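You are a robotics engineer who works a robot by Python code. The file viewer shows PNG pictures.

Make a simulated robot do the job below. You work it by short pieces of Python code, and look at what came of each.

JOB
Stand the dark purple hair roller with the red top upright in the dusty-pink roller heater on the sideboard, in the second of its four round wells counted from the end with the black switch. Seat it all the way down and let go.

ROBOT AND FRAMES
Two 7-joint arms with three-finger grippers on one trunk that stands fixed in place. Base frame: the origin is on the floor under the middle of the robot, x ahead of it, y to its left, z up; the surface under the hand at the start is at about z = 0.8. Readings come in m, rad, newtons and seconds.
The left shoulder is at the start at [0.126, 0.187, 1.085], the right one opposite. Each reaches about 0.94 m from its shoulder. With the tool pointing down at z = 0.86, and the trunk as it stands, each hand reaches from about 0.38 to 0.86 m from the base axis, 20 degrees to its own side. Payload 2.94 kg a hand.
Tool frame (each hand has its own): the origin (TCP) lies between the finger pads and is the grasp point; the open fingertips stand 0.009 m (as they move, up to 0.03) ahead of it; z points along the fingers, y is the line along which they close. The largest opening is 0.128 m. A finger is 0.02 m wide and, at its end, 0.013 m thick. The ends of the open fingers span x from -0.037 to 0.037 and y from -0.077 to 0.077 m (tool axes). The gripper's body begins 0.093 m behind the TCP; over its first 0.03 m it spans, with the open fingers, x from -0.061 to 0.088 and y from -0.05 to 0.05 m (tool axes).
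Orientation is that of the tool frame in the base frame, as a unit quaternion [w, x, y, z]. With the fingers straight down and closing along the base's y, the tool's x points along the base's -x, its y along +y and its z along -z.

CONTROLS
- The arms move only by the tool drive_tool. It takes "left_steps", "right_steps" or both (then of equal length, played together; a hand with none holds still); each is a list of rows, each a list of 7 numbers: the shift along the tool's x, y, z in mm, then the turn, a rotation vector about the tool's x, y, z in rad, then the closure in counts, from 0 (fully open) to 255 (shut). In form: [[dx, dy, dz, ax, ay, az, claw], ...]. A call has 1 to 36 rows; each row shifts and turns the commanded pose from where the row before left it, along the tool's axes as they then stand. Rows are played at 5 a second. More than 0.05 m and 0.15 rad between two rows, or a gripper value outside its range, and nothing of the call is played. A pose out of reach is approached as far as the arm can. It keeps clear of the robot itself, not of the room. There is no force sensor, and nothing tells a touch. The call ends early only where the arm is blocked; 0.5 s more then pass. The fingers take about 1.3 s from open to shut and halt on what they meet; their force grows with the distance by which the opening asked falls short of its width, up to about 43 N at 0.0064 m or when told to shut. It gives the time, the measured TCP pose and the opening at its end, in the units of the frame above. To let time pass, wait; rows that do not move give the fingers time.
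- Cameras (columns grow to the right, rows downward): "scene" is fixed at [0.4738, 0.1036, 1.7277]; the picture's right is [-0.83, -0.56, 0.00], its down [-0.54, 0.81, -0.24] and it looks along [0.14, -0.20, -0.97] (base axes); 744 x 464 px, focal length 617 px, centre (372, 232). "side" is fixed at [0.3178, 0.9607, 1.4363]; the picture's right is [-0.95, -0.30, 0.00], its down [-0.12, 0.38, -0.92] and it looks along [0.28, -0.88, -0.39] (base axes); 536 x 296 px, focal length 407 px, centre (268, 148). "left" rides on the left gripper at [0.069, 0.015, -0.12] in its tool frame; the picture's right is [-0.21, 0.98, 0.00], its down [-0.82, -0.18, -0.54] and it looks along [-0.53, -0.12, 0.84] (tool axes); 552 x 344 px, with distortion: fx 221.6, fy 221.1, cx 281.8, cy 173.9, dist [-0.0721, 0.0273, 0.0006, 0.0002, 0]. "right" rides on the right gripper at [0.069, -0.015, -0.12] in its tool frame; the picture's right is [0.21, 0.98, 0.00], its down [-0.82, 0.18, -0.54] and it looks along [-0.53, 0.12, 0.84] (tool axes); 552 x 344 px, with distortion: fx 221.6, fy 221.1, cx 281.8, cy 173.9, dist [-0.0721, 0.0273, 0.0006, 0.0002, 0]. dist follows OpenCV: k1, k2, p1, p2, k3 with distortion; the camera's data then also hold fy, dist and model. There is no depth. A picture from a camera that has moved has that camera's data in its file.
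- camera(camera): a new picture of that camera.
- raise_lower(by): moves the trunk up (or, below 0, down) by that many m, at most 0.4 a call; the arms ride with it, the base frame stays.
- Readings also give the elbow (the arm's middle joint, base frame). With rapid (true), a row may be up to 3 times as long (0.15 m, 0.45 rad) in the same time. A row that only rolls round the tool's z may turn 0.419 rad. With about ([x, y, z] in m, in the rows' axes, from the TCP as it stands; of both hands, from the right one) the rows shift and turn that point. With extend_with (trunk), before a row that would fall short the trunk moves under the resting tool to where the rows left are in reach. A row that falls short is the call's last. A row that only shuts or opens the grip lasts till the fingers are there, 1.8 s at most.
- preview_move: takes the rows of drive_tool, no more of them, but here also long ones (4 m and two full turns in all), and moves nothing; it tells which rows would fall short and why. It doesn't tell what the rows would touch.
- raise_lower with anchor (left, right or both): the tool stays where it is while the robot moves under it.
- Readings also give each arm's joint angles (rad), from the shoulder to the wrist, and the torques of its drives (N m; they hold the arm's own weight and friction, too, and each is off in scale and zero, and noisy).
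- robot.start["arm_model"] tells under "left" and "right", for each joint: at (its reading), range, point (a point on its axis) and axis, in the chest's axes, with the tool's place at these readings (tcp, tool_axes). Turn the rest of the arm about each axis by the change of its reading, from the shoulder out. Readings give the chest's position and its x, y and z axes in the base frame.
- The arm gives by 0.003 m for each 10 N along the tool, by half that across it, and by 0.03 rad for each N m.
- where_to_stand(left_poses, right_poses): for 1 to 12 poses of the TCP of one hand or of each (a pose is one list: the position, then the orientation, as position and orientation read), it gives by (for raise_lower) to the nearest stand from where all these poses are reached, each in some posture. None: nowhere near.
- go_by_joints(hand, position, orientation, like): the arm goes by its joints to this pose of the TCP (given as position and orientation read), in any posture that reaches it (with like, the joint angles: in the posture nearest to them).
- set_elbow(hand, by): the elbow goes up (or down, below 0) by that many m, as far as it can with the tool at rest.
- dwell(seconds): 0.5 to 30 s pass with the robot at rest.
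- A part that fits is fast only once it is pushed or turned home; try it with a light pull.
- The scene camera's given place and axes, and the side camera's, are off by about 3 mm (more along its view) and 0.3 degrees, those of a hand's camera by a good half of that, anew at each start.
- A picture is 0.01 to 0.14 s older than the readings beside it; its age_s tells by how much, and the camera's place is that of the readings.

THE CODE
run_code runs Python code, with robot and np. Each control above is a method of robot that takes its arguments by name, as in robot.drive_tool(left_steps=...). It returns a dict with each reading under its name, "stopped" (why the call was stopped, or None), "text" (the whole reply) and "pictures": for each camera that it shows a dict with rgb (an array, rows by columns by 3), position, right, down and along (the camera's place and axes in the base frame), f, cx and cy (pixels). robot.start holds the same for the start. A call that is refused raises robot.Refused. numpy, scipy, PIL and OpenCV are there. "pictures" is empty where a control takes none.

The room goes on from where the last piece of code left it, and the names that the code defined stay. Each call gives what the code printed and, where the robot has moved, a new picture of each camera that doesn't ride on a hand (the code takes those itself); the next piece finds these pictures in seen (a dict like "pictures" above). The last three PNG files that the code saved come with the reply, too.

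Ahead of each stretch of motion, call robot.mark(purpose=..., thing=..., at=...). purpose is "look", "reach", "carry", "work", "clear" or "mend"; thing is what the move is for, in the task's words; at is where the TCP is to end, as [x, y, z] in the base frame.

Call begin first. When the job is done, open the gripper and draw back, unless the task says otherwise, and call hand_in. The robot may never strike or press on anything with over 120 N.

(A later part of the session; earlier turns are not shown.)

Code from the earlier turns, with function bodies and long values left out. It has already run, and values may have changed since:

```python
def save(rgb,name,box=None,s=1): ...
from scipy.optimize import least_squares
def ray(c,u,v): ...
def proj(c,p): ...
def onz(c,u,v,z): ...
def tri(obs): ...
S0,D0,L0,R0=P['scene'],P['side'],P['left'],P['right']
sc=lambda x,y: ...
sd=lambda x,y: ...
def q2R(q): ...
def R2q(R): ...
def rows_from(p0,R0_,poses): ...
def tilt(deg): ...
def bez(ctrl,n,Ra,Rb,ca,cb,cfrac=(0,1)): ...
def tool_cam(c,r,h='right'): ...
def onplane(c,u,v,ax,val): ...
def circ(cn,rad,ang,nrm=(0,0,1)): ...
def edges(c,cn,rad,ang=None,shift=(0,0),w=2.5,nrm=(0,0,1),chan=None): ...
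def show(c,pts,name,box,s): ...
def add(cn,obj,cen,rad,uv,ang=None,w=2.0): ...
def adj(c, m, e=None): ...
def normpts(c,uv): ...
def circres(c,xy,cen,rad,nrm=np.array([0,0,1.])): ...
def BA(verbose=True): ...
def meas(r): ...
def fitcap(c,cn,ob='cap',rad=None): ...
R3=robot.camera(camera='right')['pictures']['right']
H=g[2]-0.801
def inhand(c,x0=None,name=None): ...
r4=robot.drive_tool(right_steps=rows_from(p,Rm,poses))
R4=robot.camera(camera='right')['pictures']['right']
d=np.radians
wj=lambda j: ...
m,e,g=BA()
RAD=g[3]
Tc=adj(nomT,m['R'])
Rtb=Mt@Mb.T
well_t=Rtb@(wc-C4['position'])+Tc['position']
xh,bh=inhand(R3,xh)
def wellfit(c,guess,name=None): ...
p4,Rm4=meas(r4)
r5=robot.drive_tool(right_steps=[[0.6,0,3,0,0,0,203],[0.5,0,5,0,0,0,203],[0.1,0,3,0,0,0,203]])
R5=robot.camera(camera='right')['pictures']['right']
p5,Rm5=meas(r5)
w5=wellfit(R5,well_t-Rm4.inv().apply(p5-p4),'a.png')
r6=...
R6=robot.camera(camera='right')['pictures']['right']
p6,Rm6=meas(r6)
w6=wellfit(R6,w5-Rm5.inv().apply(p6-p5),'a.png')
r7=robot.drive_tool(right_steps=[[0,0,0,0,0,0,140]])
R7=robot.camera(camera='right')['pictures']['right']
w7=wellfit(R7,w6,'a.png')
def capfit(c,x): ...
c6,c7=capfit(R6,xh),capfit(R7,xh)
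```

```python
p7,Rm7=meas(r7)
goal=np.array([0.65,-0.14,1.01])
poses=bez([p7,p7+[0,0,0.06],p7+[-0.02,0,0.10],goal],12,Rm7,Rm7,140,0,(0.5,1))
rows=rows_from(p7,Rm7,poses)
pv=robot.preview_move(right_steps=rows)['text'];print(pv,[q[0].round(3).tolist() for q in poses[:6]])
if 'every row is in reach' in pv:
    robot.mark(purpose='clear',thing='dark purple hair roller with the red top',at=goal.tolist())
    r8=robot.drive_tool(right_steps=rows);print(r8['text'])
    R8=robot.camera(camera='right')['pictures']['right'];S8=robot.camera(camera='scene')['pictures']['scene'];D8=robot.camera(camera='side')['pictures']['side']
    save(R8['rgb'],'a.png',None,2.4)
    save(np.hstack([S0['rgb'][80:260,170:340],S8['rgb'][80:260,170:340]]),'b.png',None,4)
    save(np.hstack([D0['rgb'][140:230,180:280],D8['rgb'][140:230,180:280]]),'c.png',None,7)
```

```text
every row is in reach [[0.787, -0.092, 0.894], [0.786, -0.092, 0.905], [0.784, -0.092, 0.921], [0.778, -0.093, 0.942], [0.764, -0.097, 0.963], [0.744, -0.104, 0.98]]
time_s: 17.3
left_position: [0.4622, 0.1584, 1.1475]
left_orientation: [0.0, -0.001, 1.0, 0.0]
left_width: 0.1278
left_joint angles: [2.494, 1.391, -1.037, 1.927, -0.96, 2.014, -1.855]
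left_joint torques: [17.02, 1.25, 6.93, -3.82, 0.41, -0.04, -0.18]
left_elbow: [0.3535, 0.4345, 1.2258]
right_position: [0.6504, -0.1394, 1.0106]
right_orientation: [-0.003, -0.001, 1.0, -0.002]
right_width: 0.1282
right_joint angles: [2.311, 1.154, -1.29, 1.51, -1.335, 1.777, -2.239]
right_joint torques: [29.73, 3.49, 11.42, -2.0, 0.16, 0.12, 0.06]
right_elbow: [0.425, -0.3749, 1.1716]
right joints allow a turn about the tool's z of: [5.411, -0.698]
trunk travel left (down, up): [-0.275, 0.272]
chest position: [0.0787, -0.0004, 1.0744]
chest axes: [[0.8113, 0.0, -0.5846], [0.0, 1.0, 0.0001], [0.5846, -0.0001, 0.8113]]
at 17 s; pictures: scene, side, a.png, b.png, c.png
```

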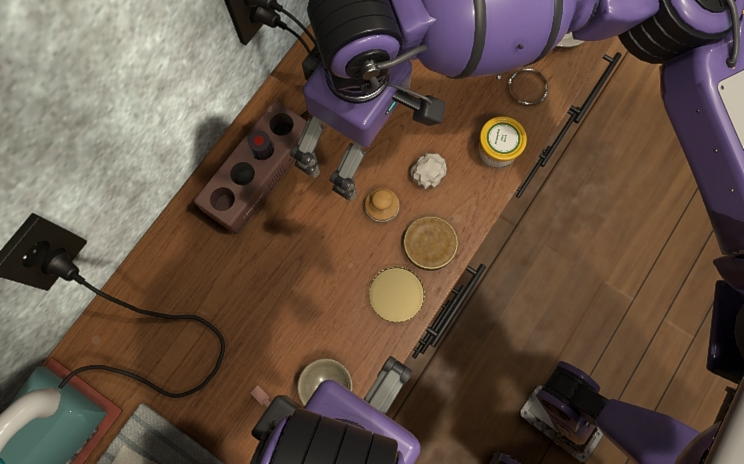

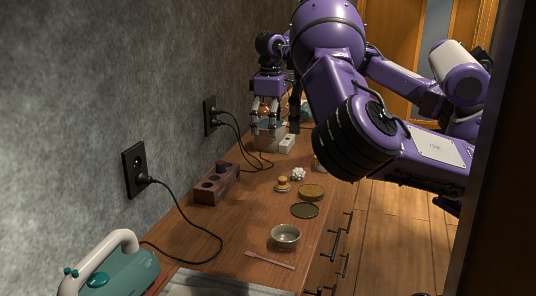

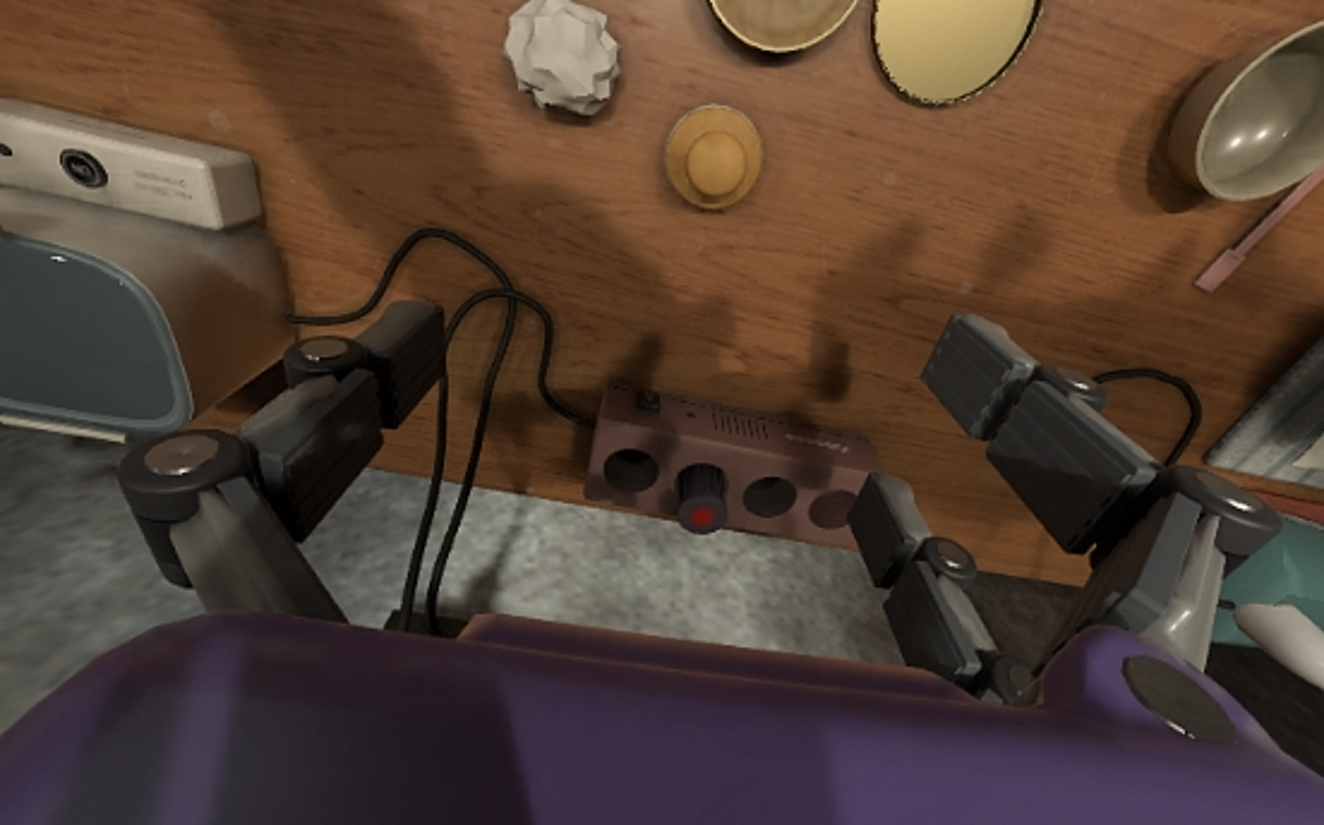

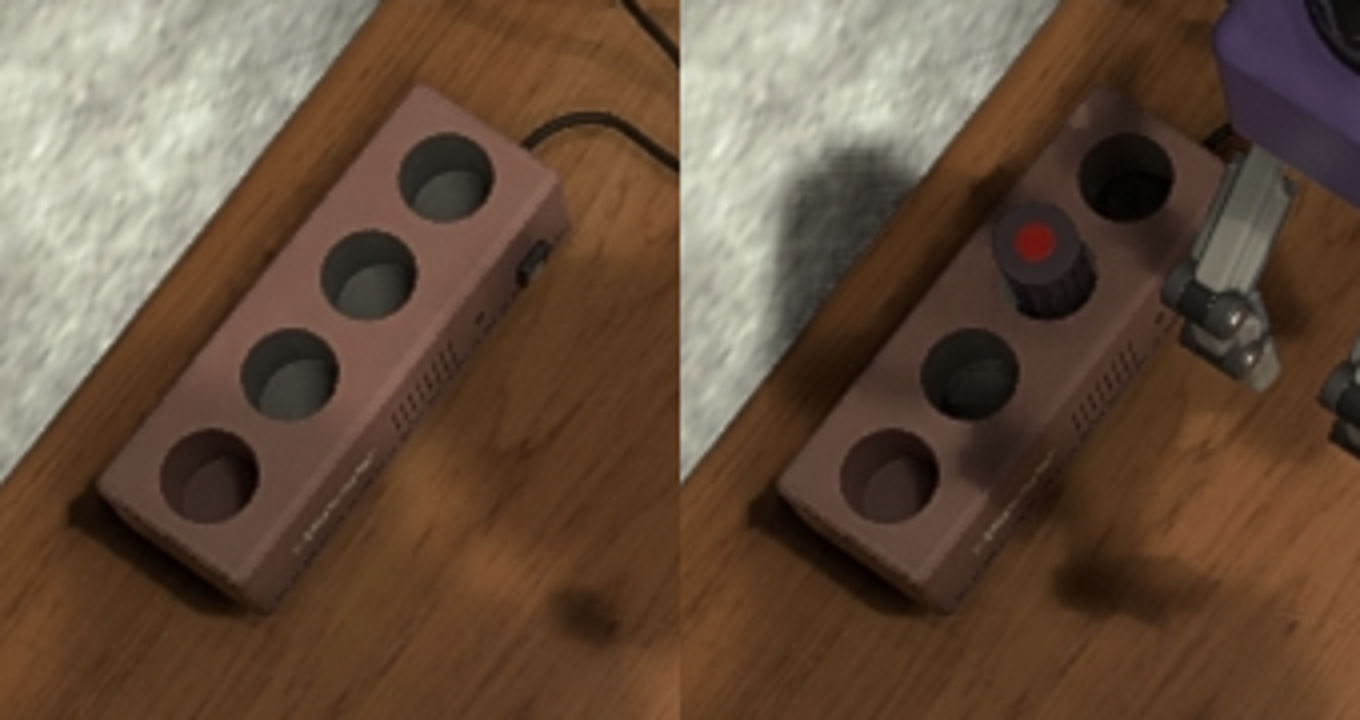

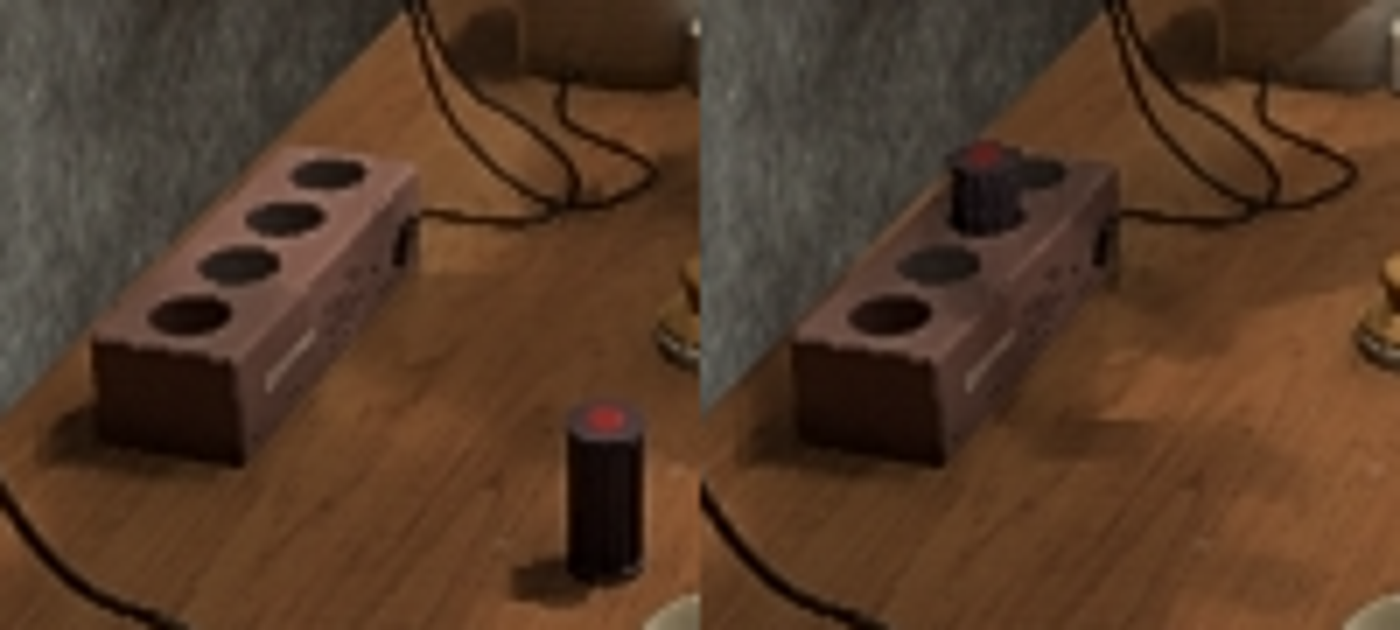

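Request:
hand_in()

```text
Handed in.
```

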